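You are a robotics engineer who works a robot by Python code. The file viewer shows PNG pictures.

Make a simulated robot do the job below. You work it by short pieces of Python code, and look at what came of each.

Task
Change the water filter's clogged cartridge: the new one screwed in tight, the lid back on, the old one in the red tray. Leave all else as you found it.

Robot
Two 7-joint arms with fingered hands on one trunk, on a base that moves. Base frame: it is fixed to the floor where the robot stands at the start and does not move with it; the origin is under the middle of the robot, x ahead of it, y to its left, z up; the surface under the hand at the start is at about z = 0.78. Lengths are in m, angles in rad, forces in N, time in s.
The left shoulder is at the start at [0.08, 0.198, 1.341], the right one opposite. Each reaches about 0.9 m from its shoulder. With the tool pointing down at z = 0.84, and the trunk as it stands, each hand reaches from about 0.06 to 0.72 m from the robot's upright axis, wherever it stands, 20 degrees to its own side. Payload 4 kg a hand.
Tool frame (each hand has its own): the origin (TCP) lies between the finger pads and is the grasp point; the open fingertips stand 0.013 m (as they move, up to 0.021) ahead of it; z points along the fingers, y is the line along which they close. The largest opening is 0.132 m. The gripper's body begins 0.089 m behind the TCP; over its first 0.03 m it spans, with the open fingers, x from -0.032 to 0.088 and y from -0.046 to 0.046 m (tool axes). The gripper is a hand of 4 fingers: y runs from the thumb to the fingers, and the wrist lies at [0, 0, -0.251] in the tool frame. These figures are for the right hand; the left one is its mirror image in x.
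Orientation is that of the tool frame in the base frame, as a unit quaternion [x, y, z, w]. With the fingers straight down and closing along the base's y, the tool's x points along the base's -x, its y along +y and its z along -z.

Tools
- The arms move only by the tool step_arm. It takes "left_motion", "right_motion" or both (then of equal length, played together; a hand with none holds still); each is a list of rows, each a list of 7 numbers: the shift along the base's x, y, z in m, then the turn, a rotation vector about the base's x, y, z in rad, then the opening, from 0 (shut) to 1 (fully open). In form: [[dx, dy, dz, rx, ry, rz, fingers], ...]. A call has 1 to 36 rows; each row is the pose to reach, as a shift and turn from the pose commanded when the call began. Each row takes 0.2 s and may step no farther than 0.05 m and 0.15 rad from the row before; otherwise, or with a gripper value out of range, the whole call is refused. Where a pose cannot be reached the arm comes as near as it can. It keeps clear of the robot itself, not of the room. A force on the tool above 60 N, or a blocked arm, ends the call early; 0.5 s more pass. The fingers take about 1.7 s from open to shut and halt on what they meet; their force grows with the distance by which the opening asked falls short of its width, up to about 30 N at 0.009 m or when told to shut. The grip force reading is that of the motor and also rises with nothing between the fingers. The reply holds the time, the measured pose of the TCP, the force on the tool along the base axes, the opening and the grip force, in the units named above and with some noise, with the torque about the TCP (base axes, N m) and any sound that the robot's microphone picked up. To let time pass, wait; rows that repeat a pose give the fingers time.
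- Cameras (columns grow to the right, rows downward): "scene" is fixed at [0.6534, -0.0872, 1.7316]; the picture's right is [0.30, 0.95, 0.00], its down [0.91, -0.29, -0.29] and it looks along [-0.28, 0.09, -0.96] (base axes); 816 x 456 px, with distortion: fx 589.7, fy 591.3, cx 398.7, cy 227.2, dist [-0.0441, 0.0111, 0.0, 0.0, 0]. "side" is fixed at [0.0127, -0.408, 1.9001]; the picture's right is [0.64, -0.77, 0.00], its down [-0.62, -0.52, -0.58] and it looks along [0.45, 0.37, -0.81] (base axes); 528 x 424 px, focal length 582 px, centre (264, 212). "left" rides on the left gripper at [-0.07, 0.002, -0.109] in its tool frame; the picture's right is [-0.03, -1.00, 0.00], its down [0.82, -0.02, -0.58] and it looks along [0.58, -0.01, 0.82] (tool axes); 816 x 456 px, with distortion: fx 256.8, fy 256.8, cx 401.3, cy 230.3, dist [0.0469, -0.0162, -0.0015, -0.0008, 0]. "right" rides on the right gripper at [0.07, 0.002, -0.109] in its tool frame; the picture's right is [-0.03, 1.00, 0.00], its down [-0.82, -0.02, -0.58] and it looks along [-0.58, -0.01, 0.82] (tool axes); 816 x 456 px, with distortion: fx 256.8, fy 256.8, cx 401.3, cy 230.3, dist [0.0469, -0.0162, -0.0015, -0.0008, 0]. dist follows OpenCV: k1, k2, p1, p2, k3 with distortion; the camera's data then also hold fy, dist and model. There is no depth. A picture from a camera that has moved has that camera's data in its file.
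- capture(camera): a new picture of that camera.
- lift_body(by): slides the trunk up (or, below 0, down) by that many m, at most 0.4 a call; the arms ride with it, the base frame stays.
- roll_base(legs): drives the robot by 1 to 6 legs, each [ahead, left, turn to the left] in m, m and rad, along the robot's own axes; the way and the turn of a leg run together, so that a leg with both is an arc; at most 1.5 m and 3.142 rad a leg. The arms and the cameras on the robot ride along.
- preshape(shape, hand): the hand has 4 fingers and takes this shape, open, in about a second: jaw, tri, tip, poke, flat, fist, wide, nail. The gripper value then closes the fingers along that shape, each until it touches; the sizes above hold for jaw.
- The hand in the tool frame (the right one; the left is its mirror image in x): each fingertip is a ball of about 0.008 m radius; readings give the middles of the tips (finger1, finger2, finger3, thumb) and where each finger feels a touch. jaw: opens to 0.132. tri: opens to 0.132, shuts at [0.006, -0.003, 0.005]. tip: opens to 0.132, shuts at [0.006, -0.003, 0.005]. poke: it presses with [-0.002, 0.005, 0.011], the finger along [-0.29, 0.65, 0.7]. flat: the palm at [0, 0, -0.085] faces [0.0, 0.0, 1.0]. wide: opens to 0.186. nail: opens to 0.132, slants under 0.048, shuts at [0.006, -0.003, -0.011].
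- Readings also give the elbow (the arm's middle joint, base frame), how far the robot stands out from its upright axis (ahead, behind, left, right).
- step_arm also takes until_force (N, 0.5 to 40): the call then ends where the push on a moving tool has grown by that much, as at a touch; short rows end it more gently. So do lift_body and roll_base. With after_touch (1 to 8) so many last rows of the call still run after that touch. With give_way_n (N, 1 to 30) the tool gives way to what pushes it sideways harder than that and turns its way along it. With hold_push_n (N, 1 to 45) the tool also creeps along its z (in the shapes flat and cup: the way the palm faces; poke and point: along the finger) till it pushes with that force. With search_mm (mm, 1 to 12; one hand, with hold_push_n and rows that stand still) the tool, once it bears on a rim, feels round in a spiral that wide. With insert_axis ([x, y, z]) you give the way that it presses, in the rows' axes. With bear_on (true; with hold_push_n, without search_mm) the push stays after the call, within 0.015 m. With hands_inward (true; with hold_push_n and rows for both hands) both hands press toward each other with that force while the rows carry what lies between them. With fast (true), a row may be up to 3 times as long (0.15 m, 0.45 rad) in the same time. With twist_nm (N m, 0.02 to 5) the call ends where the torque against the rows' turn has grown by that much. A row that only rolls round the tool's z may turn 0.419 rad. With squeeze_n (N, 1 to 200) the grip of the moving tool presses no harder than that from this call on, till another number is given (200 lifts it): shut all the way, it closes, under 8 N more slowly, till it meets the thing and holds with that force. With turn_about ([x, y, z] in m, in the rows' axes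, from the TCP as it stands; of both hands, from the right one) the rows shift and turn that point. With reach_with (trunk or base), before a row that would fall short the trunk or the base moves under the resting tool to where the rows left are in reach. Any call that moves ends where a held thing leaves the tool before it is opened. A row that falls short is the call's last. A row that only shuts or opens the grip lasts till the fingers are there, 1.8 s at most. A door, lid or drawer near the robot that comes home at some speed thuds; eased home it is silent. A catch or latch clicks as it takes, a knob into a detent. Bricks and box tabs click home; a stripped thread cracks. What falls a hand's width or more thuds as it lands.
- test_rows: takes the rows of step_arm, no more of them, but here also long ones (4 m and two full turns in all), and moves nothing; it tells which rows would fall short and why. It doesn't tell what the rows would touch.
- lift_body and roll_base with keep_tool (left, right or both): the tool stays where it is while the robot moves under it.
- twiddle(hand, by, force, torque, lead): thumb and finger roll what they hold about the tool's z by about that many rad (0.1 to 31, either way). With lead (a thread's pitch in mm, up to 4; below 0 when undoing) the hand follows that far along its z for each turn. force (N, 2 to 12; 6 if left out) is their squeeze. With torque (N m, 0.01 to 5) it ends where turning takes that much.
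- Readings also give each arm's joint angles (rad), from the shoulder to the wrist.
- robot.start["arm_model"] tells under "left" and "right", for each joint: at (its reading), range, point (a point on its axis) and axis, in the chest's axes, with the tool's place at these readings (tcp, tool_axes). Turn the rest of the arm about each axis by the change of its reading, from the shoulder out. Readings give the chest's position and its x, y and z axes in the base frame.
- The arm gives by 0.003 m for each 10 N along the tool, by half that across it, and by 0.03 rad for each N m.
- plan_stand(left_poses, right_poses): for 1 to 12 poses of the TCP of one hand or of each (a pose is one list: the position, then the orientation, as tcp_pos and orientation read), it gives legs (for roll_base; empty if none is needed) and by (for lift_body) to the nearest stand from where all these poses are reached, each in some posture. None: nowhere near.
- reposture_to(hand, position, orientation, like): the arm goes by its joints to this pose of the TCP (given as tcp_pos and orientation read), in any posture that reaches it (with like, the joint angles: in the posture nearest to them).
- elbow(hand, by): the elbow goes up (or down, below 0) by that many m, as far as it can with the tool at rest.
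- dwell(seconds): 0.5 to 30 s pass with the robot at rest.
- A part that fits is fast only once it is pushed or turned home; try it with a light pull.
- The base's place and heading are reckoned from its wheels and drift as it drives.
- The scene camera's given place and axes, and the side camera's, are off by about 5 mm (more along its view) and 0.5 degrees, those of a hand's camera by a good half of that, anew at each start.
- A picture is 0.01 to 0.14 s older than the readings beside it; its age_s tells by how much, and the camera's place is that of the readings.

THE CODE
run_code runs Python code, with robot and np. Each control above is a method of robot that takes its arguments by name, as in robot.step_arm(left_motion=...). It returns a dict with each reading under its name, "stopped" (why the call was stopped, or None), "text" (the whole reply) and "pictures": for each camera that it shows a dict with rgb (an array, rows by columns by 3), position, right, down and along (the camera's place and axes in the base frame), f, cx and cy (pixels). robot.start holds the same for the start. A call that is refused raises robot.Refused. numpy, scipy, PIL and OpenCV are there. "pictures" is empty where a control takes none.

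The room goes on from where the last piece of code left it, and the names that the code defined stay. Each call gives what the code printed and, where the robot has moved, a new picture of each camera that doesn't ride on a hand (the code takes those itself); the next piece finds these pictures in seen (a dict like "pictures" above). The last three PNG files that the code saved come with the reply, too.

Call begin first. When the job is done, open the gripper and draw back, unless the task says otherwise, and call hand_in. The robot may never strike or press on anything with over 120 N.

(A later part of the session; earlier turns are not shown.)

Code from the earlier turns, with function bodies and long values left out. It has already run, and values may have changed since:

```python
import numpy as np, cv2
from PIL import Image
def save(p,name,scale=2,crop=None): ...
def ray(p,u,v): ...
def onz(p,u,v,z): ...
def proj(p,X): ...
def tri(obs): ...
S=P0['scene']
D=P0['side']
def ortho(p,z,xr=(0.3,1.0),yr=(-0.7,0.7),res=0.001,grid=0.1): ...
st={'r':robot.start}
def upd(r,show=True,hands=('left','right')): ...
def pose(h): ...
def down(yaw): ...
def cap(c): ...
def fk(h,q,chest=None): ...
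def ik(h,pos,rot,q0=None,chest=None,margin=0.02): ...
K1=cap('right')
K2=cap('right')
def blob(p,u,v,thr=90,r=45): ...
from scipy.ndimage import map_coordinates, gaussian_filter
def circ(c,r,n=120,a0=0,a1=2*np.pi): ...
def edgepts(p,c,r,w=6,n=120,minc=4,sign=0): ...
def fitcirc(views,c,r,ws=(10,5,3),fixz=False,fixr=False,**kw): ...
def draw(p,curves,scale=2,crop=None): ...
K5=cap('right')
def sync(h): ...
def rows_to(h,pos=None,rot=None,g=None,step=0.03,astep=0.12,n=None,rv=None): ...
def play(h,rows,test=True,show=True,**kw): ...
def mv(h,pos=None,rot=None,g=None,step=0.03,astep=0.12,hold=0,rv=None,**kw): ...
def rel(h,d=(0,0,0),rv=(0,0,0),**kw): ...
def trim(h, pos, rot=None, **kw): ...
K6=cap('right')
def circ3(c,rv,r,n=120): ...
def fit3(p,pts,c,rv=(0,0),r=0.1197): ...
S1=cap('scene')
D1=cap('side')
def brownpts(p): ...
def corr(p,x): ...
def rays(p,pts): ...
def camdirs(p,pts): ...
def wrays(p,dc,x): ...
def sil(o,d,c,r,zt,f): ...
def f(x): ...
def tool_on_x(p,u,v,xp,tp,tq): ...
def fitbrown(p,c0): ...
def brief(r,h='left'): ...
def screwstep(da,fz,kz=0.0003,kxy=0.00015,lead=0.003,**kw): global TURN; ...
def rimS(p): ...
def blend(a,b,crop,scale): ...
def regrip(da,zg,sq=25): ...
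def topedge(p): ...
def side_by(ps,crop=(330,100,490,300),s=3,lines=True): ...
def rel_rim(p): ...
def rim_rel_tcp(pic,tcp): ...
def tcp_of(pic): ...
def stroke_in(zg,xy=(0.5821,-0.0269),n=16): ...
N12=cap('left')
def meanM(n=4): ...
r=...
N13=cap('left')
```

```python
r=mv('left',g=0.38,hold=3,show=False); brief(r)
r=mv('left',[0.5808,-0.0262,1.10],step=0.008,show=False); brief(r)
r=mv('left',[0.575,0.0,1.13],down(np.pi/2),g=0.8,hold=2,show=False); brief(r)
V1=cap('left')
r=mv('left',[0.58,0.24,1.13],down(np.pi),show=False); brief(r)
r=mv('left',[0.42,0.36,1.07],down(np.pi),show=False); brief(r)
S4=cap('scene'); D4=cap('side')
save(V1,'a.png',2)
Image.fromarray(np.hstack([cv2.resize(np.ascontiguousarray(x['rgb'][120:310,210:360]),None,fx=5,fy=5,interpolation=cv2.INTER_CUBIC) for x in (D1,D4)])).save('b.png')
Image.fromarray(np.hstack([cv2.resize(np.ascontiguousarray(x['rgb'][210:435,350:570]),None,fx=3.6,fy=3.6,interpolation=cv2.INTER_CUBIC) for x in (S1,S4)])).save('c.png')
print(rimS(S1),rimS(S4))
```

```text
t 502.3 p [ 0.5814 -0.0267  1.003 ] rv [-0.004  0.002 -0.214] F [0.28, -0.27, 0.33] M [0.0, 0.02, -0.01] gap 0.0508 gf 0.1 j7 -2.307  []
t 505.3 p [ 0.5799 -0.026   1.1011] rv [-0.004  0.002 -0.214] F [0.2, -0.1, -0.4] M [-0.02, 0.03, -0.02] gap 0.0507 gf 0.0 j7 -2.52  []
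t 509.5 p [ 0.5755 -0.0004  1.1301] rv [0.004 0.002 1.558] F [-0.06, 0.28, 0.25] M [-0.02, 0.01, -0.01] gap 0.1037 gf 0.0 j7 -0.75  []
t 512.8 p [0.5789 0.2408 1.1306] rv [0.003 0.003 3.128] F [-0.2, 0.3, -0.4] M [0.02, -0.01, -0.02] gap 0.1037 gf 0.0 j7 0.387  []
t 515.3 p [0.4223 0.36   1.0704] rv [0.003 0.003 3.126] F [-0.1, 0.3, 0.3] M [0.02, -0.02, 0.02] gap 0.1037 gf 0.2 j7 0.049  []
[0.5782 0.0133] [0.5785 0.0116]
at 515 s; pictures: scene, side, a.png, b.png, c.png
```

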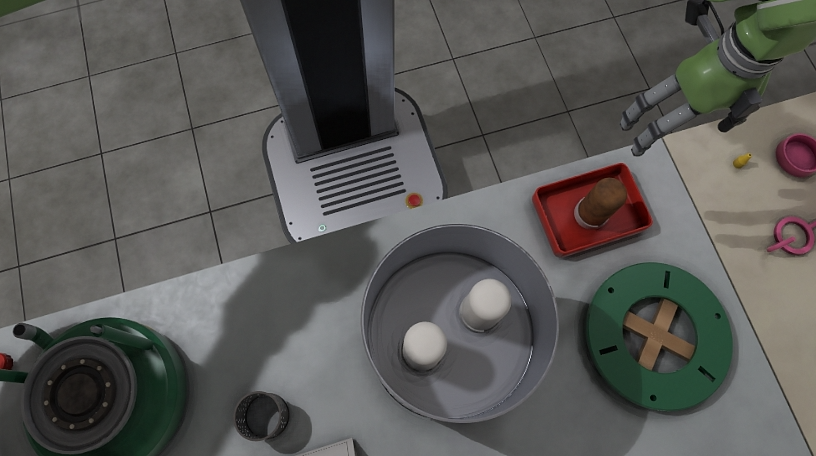

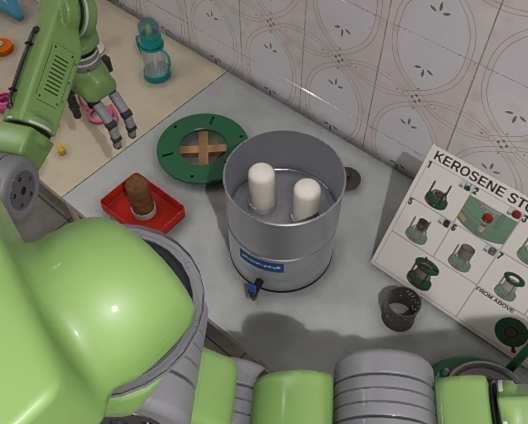

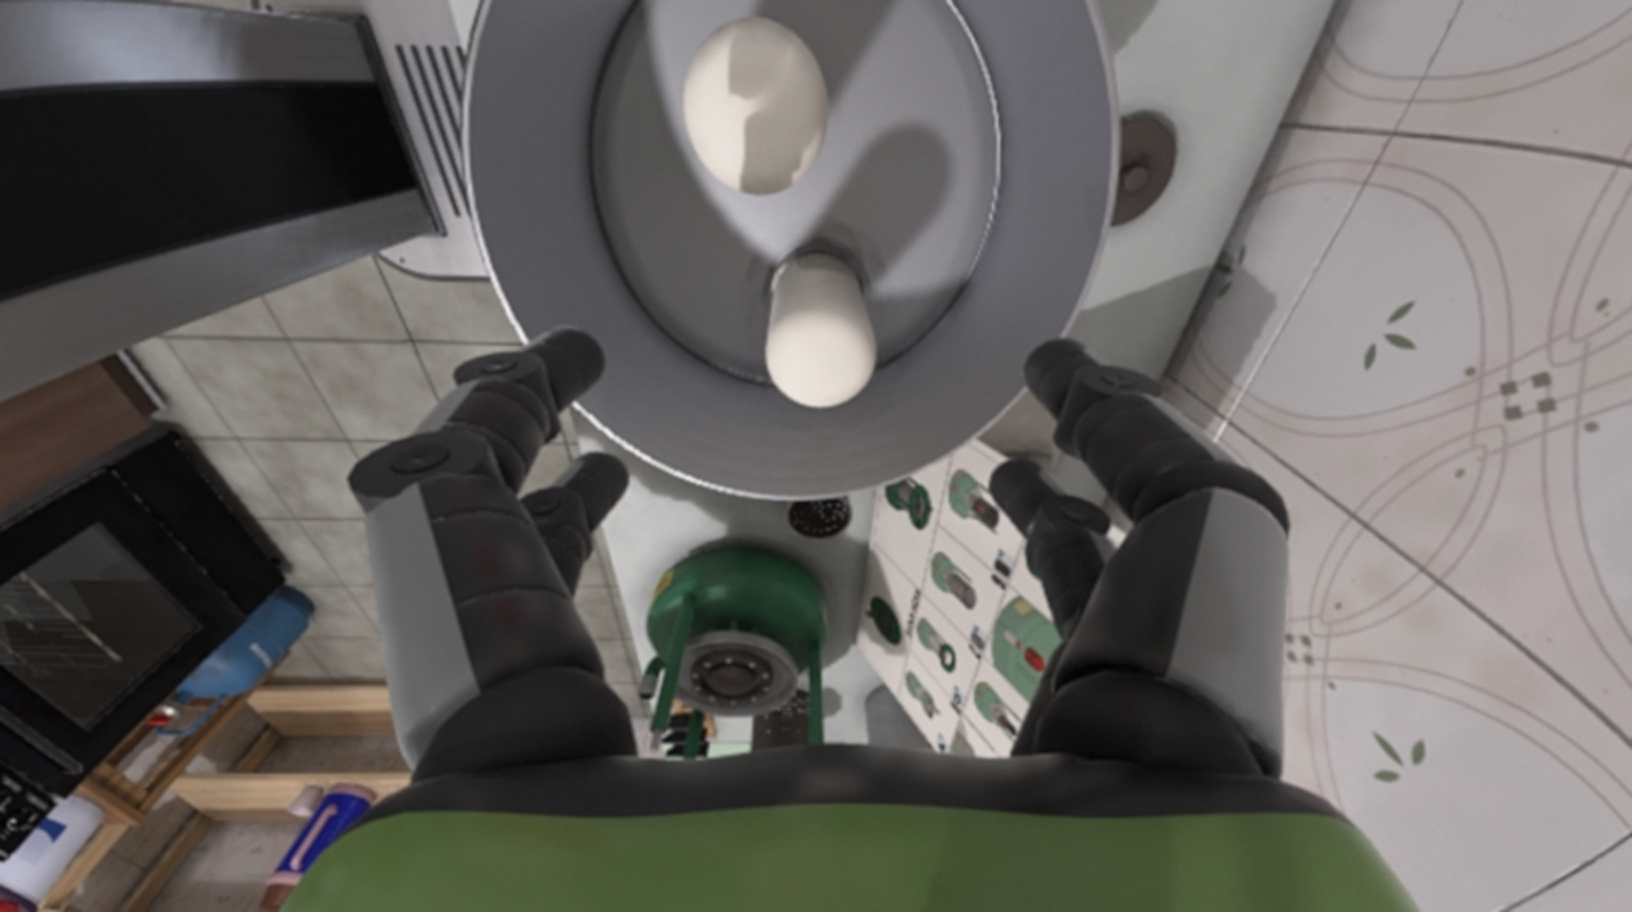

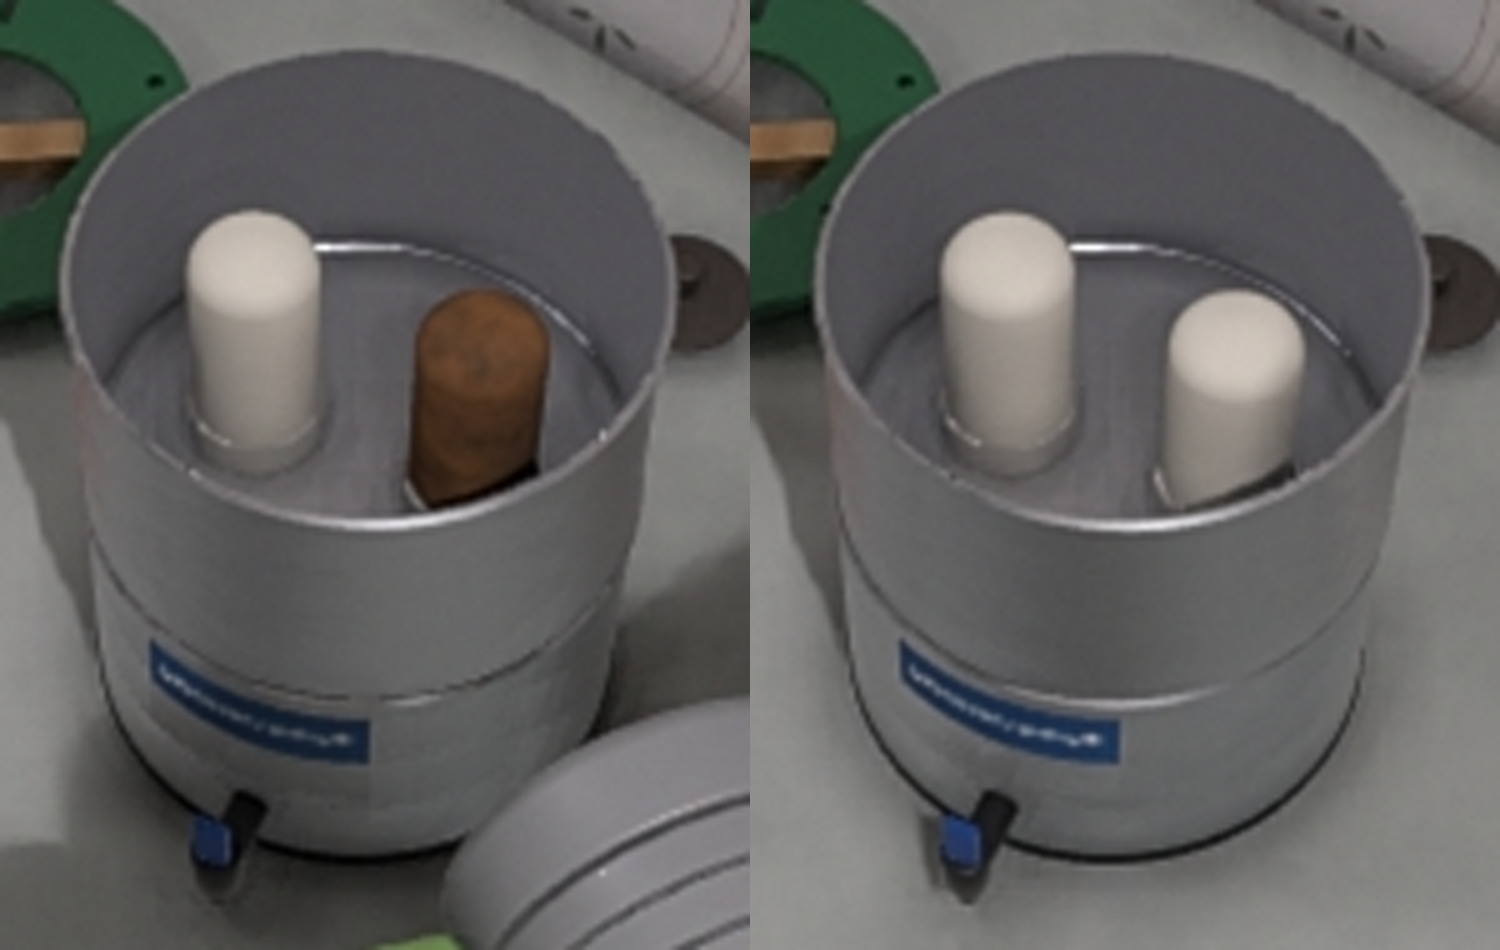

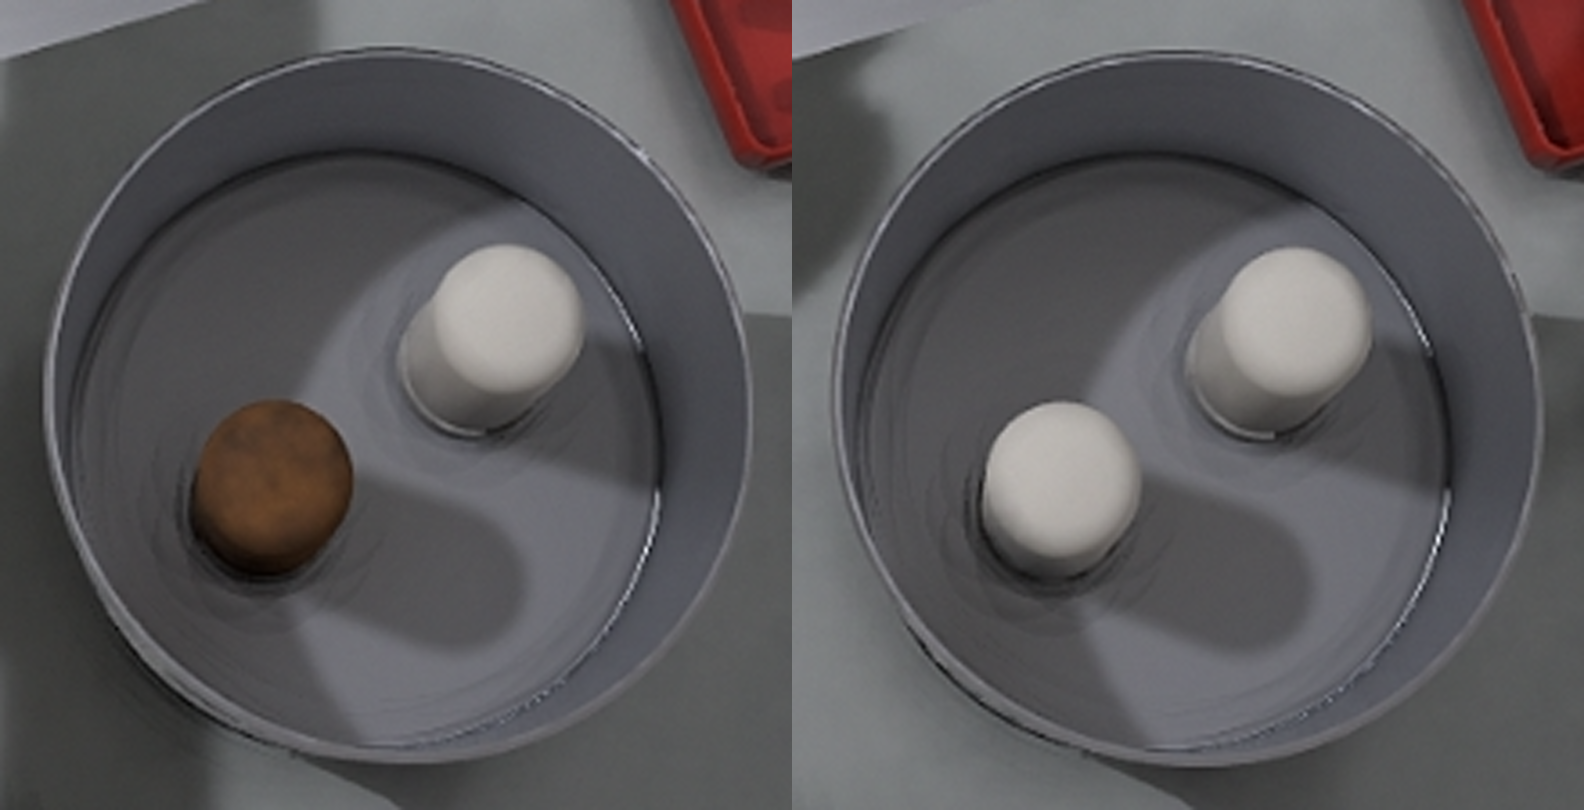

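```python
def edge3(p,x,r=0.1197,w=5,n=160,minc=4):
    im=gaussian_filter(p['rgb'].astype(float),(0.7,0.7,0))
    A=proj(p,circ3(x[:3],x[3:5],r,n)); T=np.roll(A,-1,0)-np.roll(A,1,0); N=np.stack([T[:,1],-T[:,0]],1); N/=np.linalg.norm(N,axis=1)[:,None]
    out=[]; s=np.arange(-w,w+.01,0.25); H,W=im.shape[:2]
    for a,nn in zip(A,N):
        pts=a+s[:,None]*nn
        if pts[:,0].min()<1 or pts[:,1].min()<1 or pts[:,0].max()>W-2 or pts[:,1].max()>H-2: continue
        if a[1]>195 and (205<a[0]<345 or 465<a[0]<640): continue
        v=np.stack([map_coordinates(im[...,k],[pts[:,1],pts[:,0]],order=1) for k in range(3)],1)
        g=gaussian_filter(np.linalg.norm(np.gradient(v,0.25,axis=0),axis=1)/1.732,1.5); i=np.argmax(g)
        if g[i]>minc and 0<i<len(s)-1: out.append(pts[i])
    return np.array(out)
def fitlid(p,x0,ws=(8,4,3)):
    x=np.array(x0,float)
    for w in ws:
        E=edge3(p,x,w=w); x,e=fit3(p,E,x[:3],x[3:5])
    return x,e,len(E)
for K in (K1,K2,K5): print('seated',fitlid(K,[0.567,0.022,1.041,0,0]))
print('held',fitlid(K6,[0.5679,0.0266,1.1371,0.1319,-0.0496]))
r=mv('right',[0.50,-0.48,1.17],step=0.015,show=False)
r=mv('right',[0.59,-0.2,1.17],step=0.015,show=False)
r=mv('right',[0.567,0.018,1.16],down(0),step=0.015,hold=2,show=False); brief(r,'right')
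K7=cap('right'); x7,e,n=fitlid(K7,[0.568,0.022,1.1371,0.1319,-0.0496]); print(x7,e,n)
Image.fromarray(draw(K7,[circ3(x7[:3],x7[3:],0.1197)])).save('a.png')
```

```text
seated (array([0.5673, 0.0221, 1.04  , 0.0086, 0.0047]), np.float64(0.00017303113156836005), 81)
seated (array([ 0.568 ,  0.0221,  1.0406, -0.0031,  0.0083]), np.float64(0.00013015226133292313), 88)
seated (array([ 0.5675,  0.0215,  1.0413, -0.0085,  0.0051]), np.float64(0.00013332050629743), 66)
held (array([ 0.5685,  0.026 ,  1.1373,  0.1415, -0.0388]), np.float64(0.00020718396928558203), 54)
t 528.3 p [0.5649 0.0175 1.162 ] rv [-0.002  0.     0.002] F [-0.11, 0.27, -2.54] M [0.01, 0.01, 0.05] gap 0.0087 gf 24.9 j7 0.892  []
[0.5638 0.0416 1.1507 0.0721 0.0178] 0.00037904531441417926 44
at 528 s; pictures: scene, side, a.png
```

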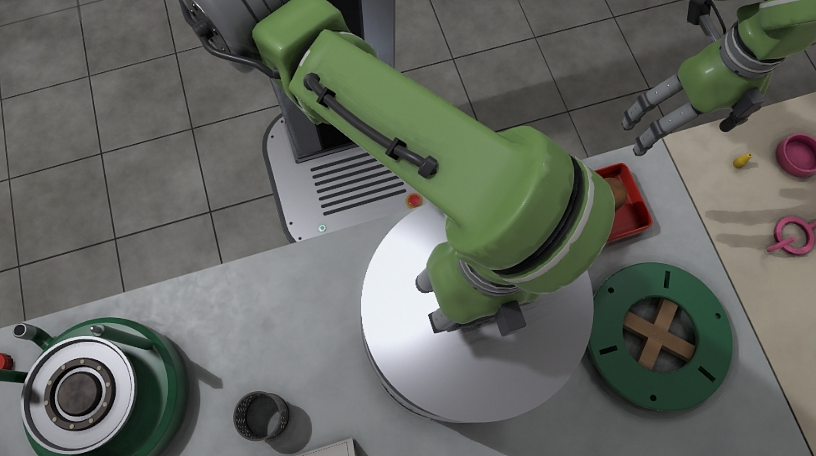

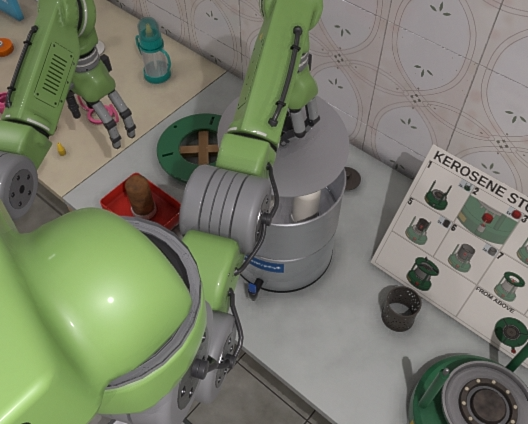

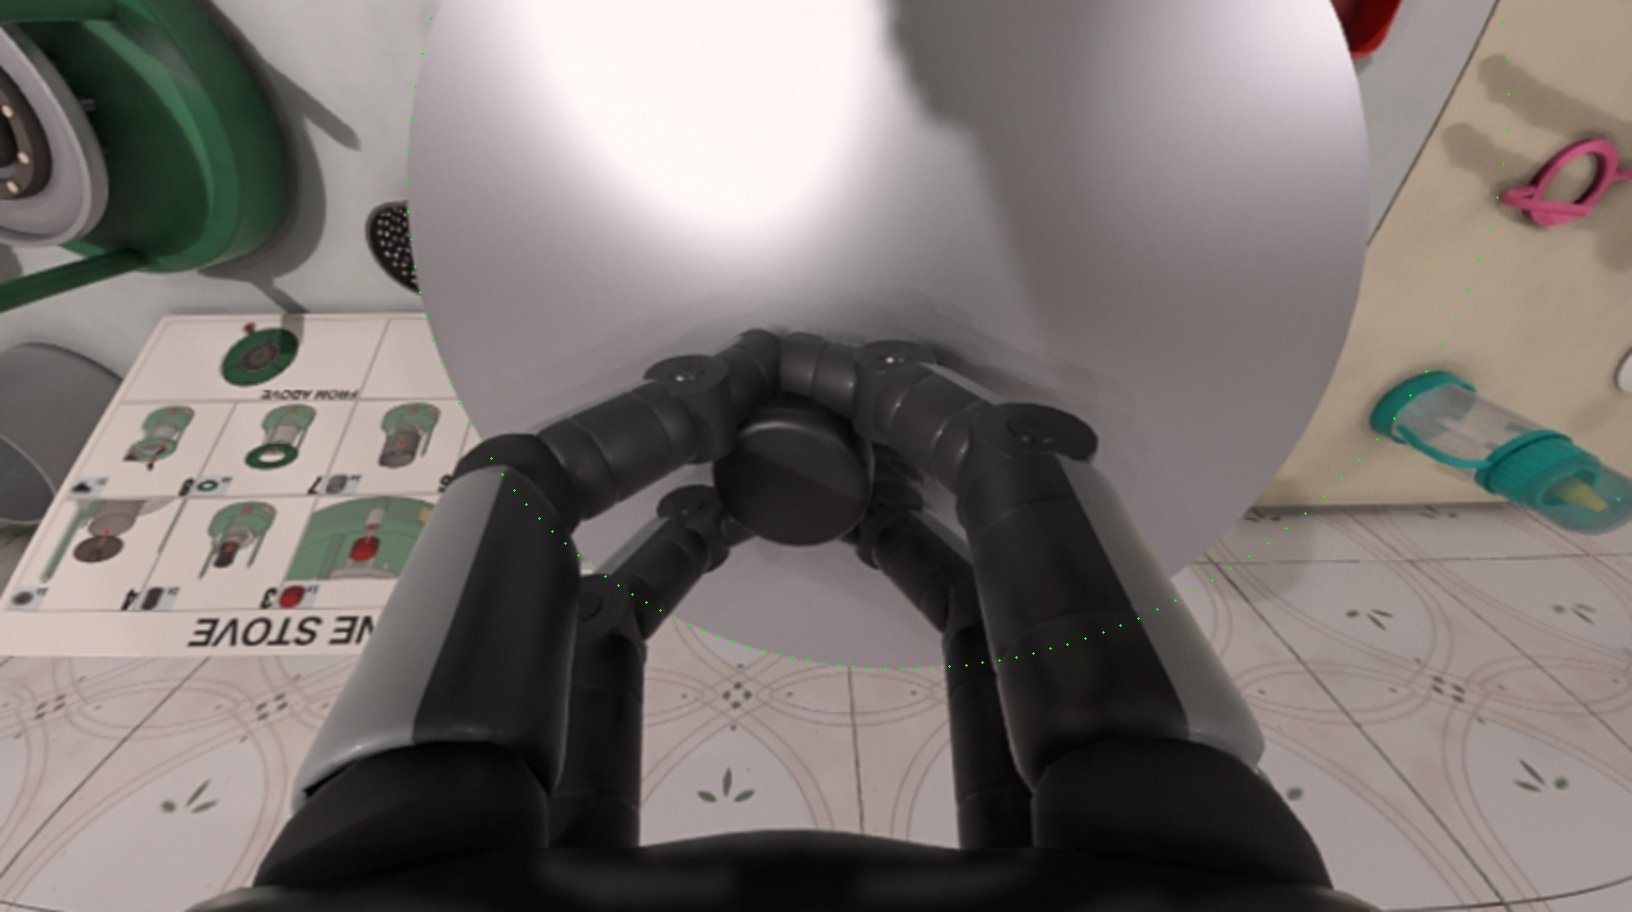

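```python
pts=np.array([(441,5),(415,90),(407,190),(420,292),(455,390),(720,638),(800,660),(880,668),(935,667),(1200,560),(1270,490),(1335,370),(1366,240),(1364,120),(1333,10)])/2-0.25
x,e=fit3(K7,pts,[0.567,0.025,1.135]); print(x,e)
x7,e,n=fitlid(K7,x,ws=(4,3,2)); print(x7,e,n,pose('right')[0])
Image.fromarray(draw(K7,[circ3(x7[:3],x7[3:],0.1197)])).save('a.png')
tilt=np.array([x7[3]+0.002,x7[4]-0.006,0])
for z in (1.12,1.07):
    print(robot.test_rows(right_motion=rows_to('right',[0.567,0.018,z],rv=-tilt,n=6))['text'])
```

```text
[ 0.5685  0.0218  1.1401  0.187  -0.028 ] 0.0002649194856016899
[ 0.5672  0.0221  1.1396  0.1797 -0.0369] 0.00012624888079636857 54 [0.5649 0.0175 1.162 ]
every row is in reach
right fingertips at the last pose, as now bent (base frame): [[0.548, 0.019, 1.12], [0.584, 0.021, 1.12], [0.584, 0.011, 1.121], [0.547, 0.01, 1.121]]
every row is in reach
right fingertips at the last pose, as now bent (base frame): [[0.548, 0.019, 1.07], [0.584, 0.021, 1.07], [0.584, 0.011, 1.071], [0.547, 0.01, 1.071]]
at 528 s; pictures: scene, side, a.png
```

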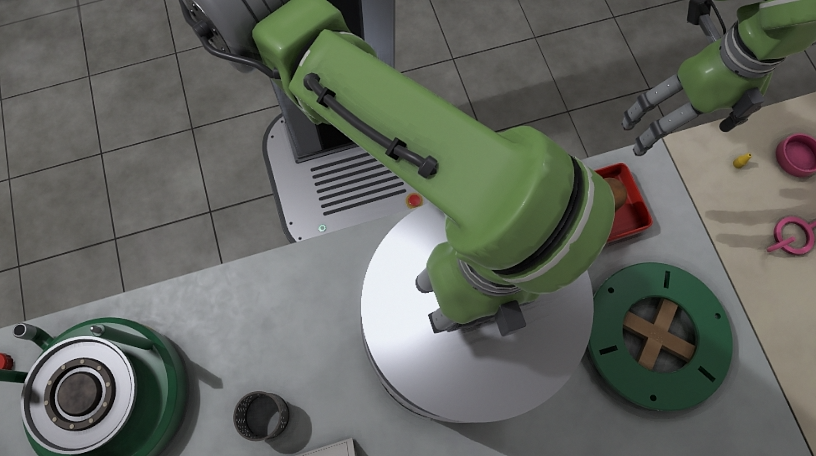

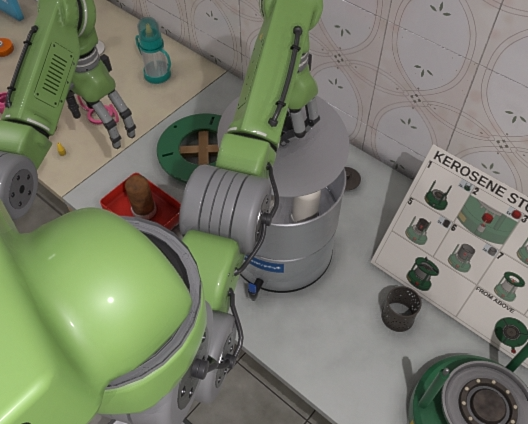

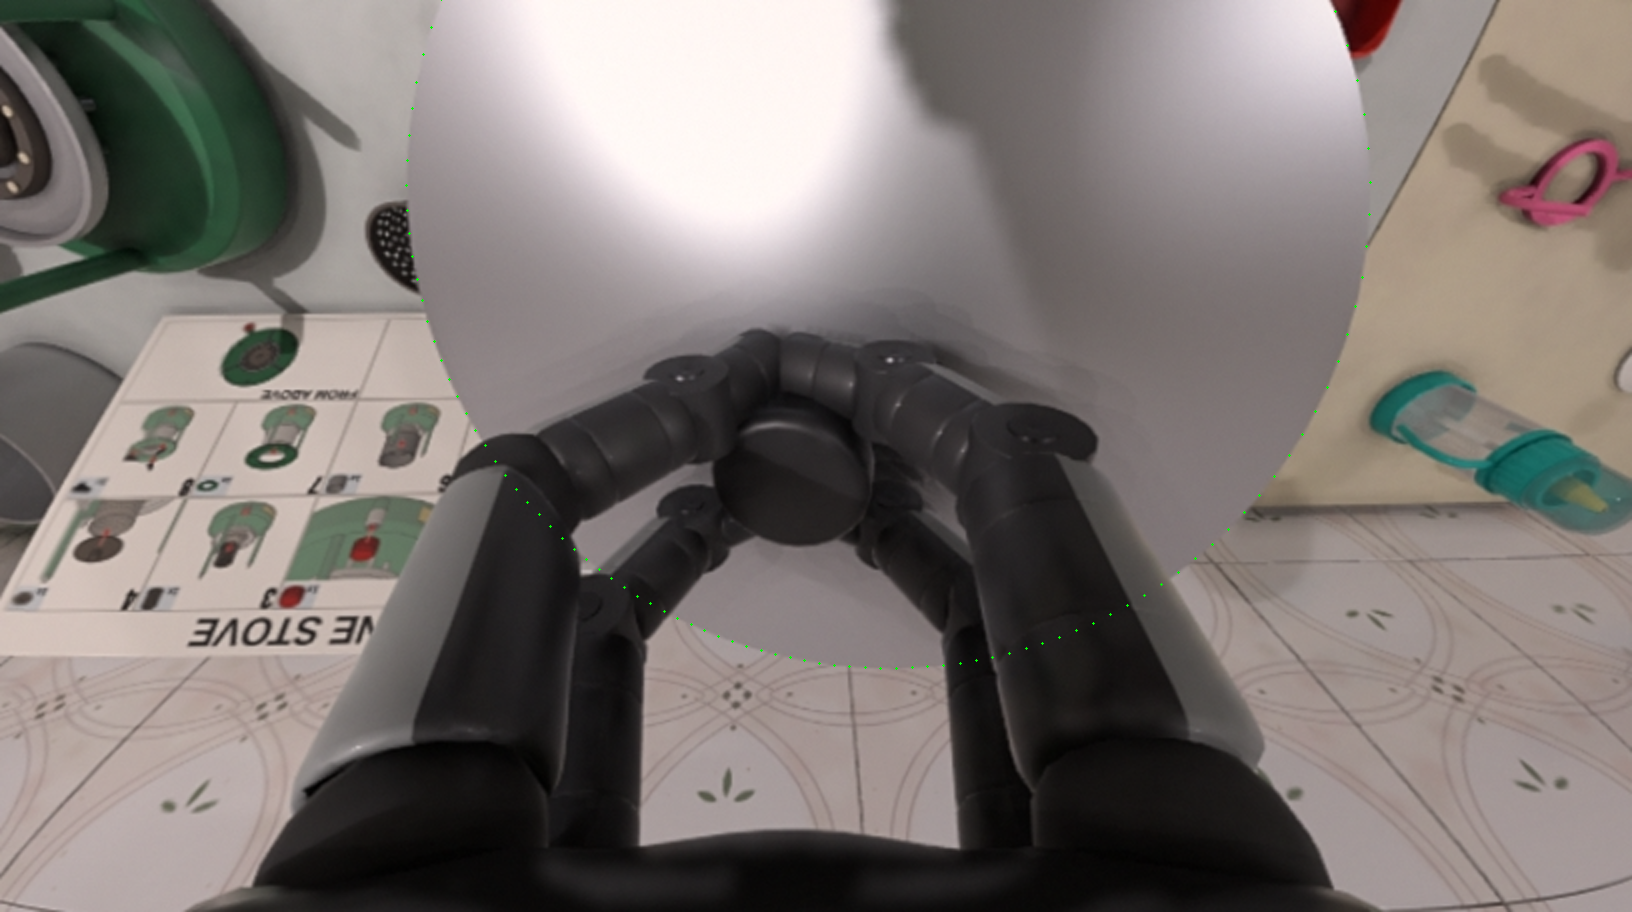

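```python
LT=np.array([0.5677,0.0202])
r=mv('right',[0.5672,0.0200,1.12],rv=-tilt,step=0.01,astep=0.03,hold=2,show=False); brief(r,'right')
p=pose('right')[0]
K8=cap('right'); x8,e,n=fitlid(K8,[p[0]+0.0013,p[1]+0.0005,p[2]-0.023,0,0.005],ws=(5,3,2)); print(x8,e,n)
d=np.r_[LT-x8[:2],1.07-x8[2]]
r=rel('right',d,rv=[-(x8[3]+0.002),-(x8[4]-0.006),0],step=0.005,hold=2,show=False); brief(r,'right')
p=pose('right')[0]
K8=cap('right'); x8,e,n=fitlid(K8,[p[0]+0.0013,p[1]+0.0005,p[2]-0.023,0,0.005],ws=(5,3,2)); print(x8,e,n)
S5=cap('scene'); print(fitcirc([S5],[0.5785,0.0116,1.07],0.1174,fixr=True,ws=(4,3,2),sign=-1))
Image.fromarray(draw(K8,[circ3(x8[:3],x8[3:],0.1197)])).save('a.png'); save(cap('side'),'b.png',5,(200,90,380,310))
```

```text
t 530.1 p [0.5668 0.0216 1.1214] rv [-0.18   0.038  0.002] F [-0.22, -0.01, -2.32] M [-0.01, -0.03, -0.03] gap 0.0087 gf 25.2 j7 0.963  []
[0.5667 0.0233 1.0984 0.003  0.0046] 8.676067923219717e-05 62
t 531.8 p [0.5665 0.0172 1.0931] rv [-0.184  0.042  0.004] F [0.37, -0.09, -2.6] M [0.0, 0.01, 0.01] gap 0.0087 gf 25.1 j7 1.005  []
[0.567  0.02   1.0695 0.0012 0.0082] 0.00010918858249630442 61
(array([0.578 , 0.0109, 1.0688, 0.1174]), np.float64(3.5762185991036755e-05), 75)
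at 532 s; pictures: scene, side, a.png, b.png
```

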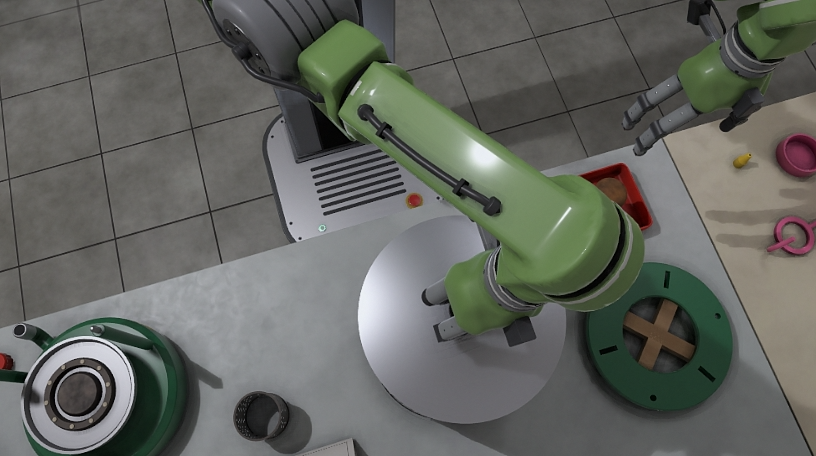

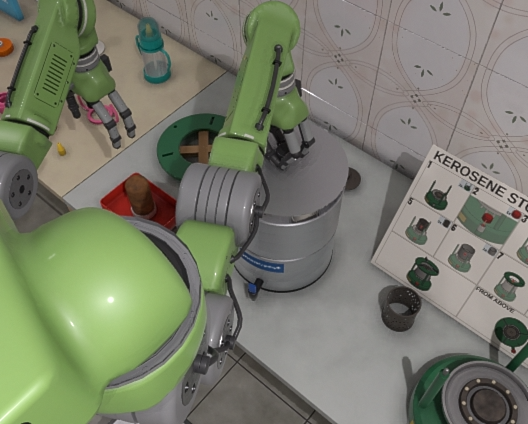

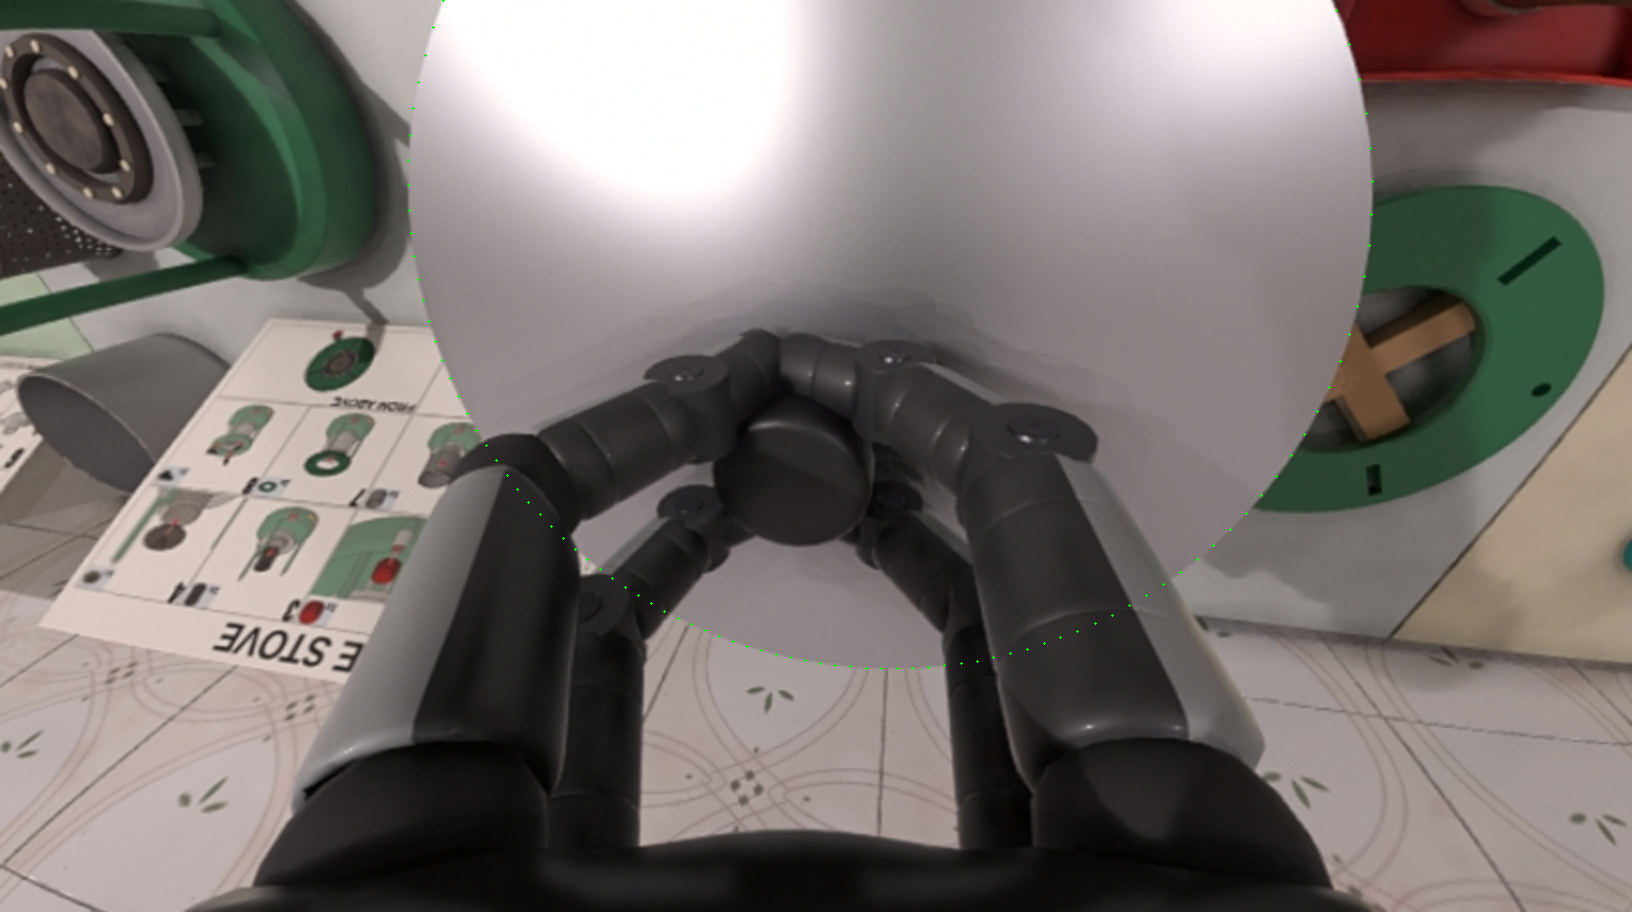

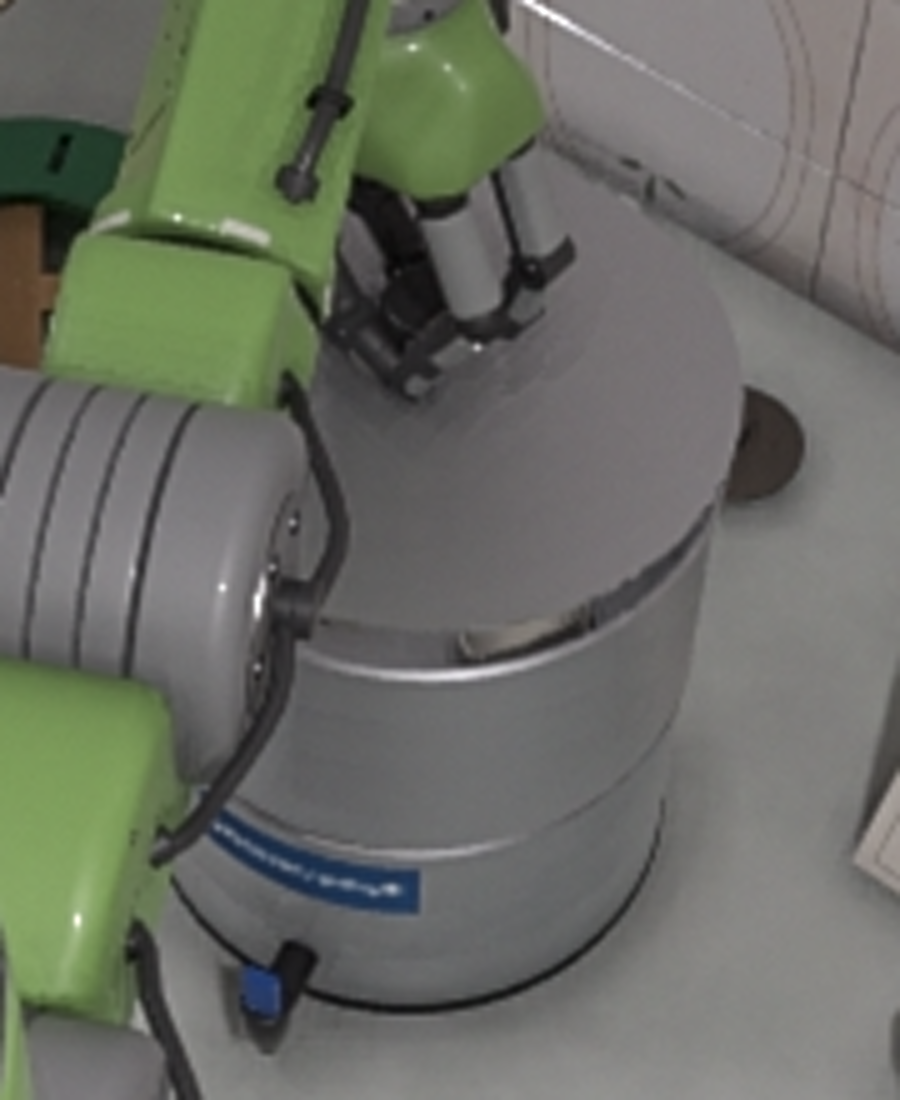

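```python
r=rel('right',[0.0006,0.0005,-0.008],step=0.003,until_force=3,show=False); brief(r,'right')
r=rel('right',[0,0,-0.026],step=0.001,until_force=3,show=False); brief(r,'right')
r=upd(robot.dwell(seconds=0.8),False); brief(r,'right')
p=pose('right')[0]
K9=cap('right'); x9,e,n=fitlid(K9,[p[0]+0.0013,p[1]+0.002,p[2]-0.023,0,0.005],ws=(6,3,2)); print(x9,e,n)
S5=cap('scene'); print(fitcirc([S5],[0.5785,0.0116,1.041],0.1174,fixr=True,ws=(4,3,2),sign=-1), fitcirc([S],[0.5785,0.0116,1.041],0.1174,fixr=True,ws=(4,3,2),sign=-1))
Image.fromarray(draw(K9,[circ3(x9[:3],x9[3:],0.1197)])).save('a.png'); save(cap('side'),'b.png',5,(200,90,380,310))
```

```text
t 532.8 p [0.5687 0.0195 1.0844] rv [-0.184  0.044  0.002] F [-0.5, 1.4, -1.9] M [-0.02, 0.01, 0.07] gap 0.0087 gf 24.7 j7 1.025  []
t 538.0 p [0.5671 0.0182 1.0695] rv [-0.194  0.032  0.002] F [0.3, 0.1, 1.9] M [-0.46, -0.24, 0.03] gap 0.0 gf 0.1 j7 1.061 stopped in row 23 (right hand): the force on the tool changed by as much as was asked; the commanded pose now lies on the row's line, as far along as the tool got []
t 538.8 p [0.5672 0.0183 1.0699] rv [-0.194  0.036  0.002] F [0.61, -0.91, 1.36] M [-0.31, -0.13, 0.02] gap 0.0 gf 25.3 j7 1.061  []
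[0.5688 0.0184 1.0471 0.024  0.0316] 0.00020199975484167 38
(array([0.5789, 0.0128, 1.0415, 0.1174]), np.float64(0.00019230810936858578), 79) (array([0.5781, 0.0133, 1.0403, 0.1174]), np.float64(0.00013233291001773367), 98)
at 539 s; pictures: scene, side, a.png, b.png
```

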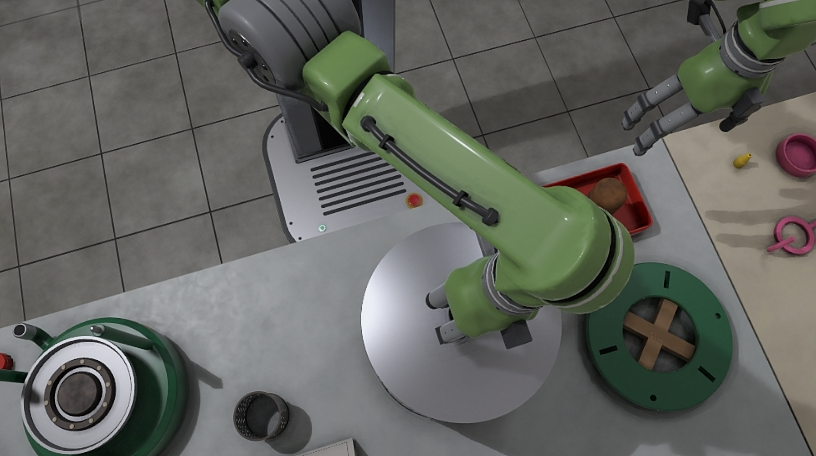

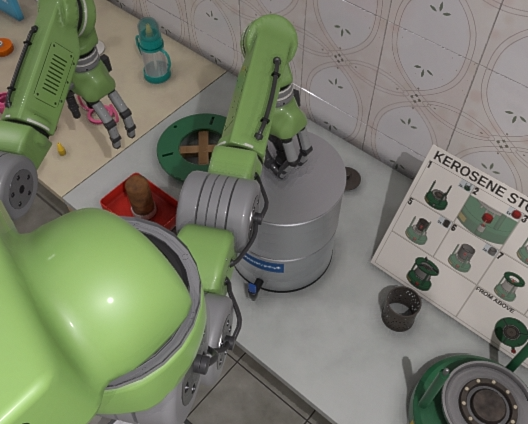

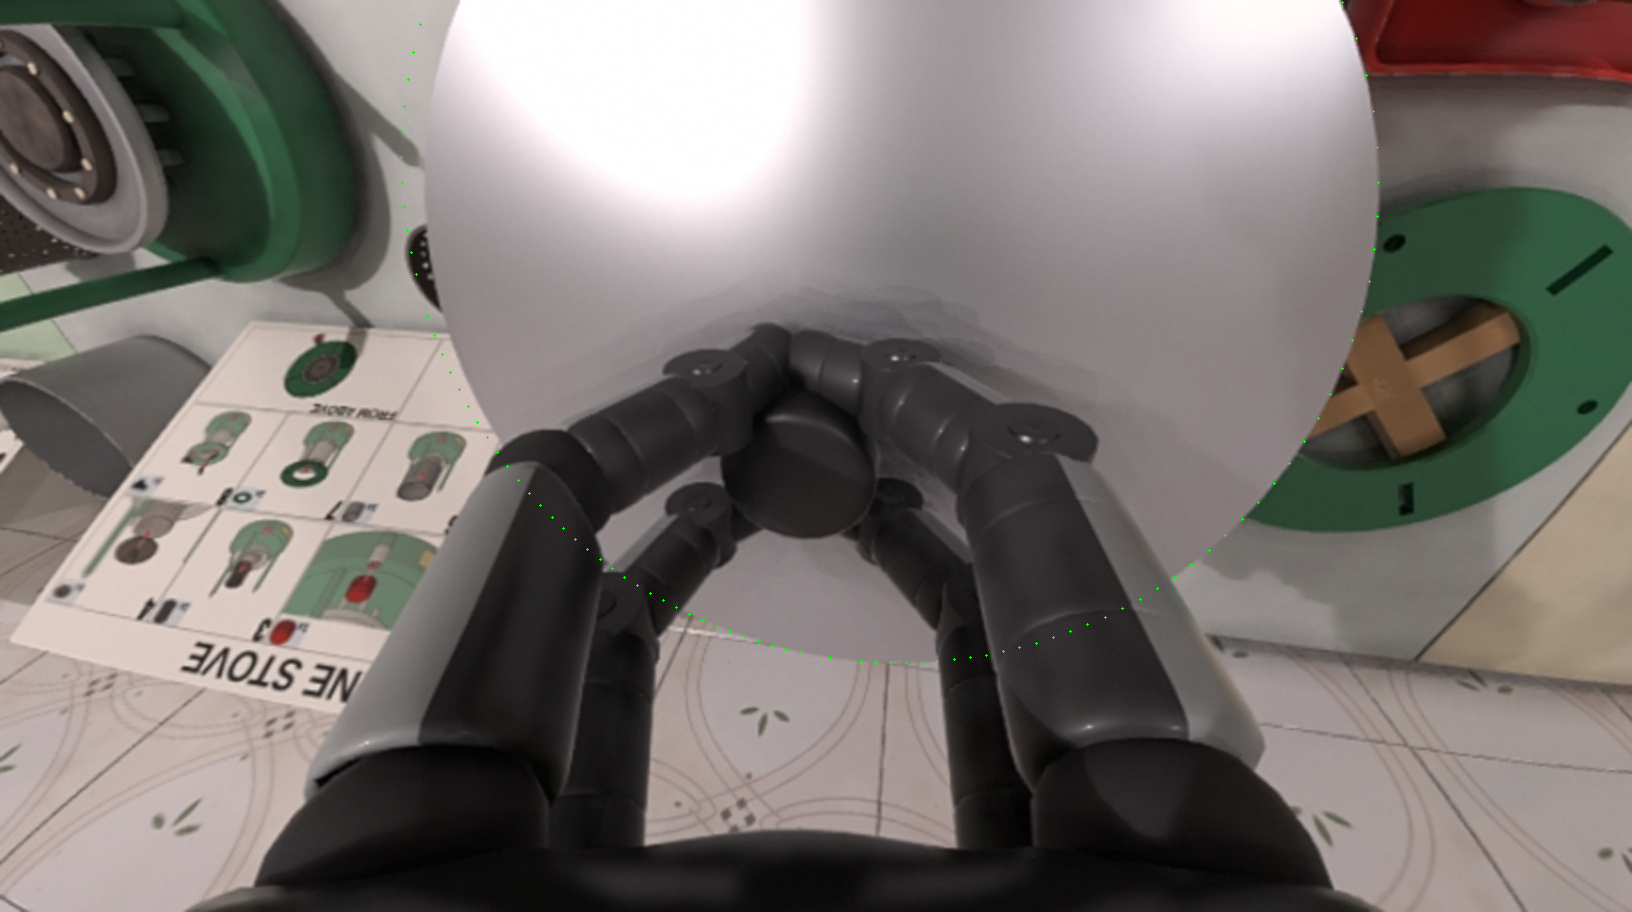

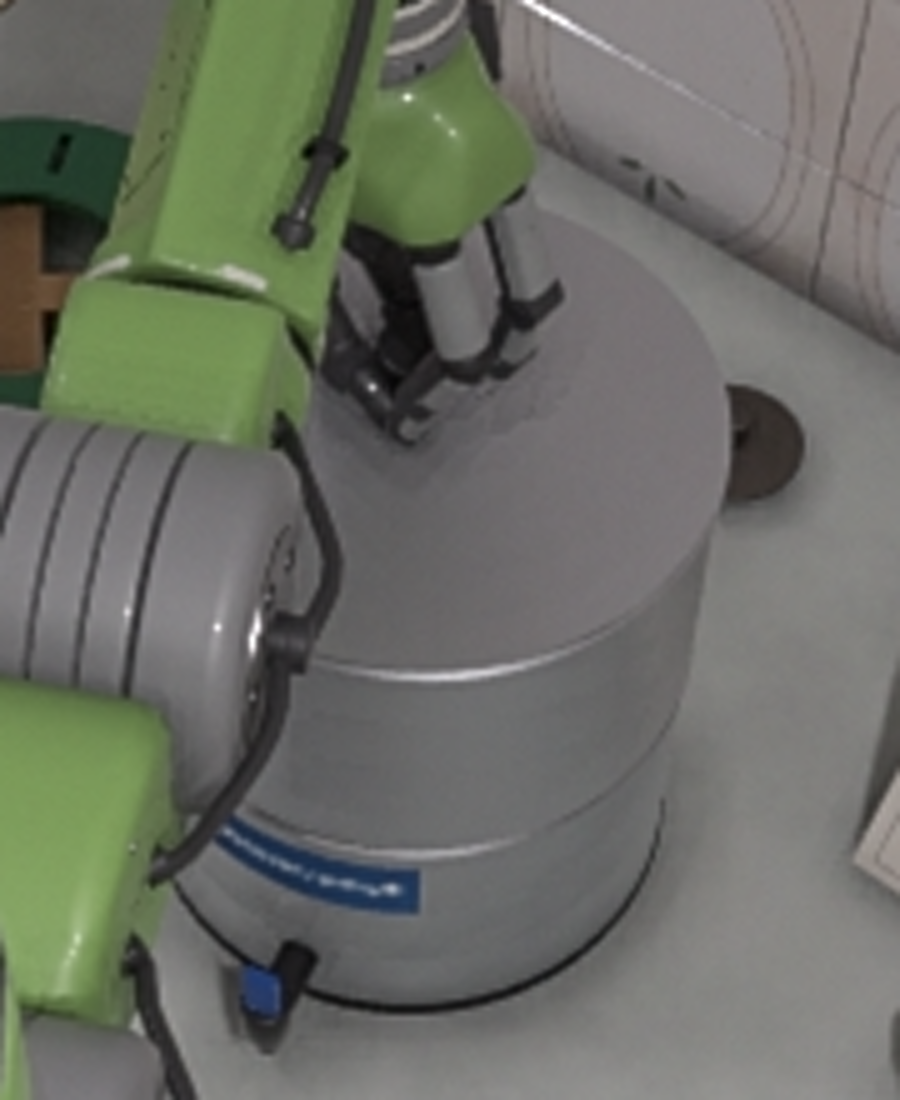

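```python
pts=np.array([(459,5),(432,100),(425,190),(440,300),(490,420),(720,628),(800,650),(880,661),(930,662),(1200,558),(1270,490),(1345,365),(1376,240),(1373,120),(1343,10)])/2-0.25
x,e=fit3(K9,pts,[0.567,0.022,1.041]); print(x,e)
x9,e,n=fitlid(K9,x,ws=(3,2,2)); print(x9,e,n)
print(st['r']['right_fingertips'],st['r'].get('right_touch'))
Image.fromarray(draw(K9,[circ3(x9[:3],x9[3:],0.1197)])).save('a.png')
D5=cap('side')
Image.fromarray(blend(S,S5,(340,200,600,440),4)).save('b.png')
Image.fromarray(blend(D,D5,(200,110,380,310),5)).save('c.png')
```

```text
[0.5693 0.0222 1.0439 0.0116 0.0096] 0.0002902078171162605
[0.5691 0.0223 1.044  0.006  0.0059] 0.0002302312962649246 54
[[0.0179, 0.0028, 0.0034], [-0.018, 0.0032, 0.0033], [-0.0181, -0.0078, 0.0043], [0.0181, -0.0057, 0.0059]] [None, [-0.0181, 0.005, 0.0007], [-0.0192, -0.0059, 0.005], None]
at 539 s; pictures: a.png, b.png, c.png
```

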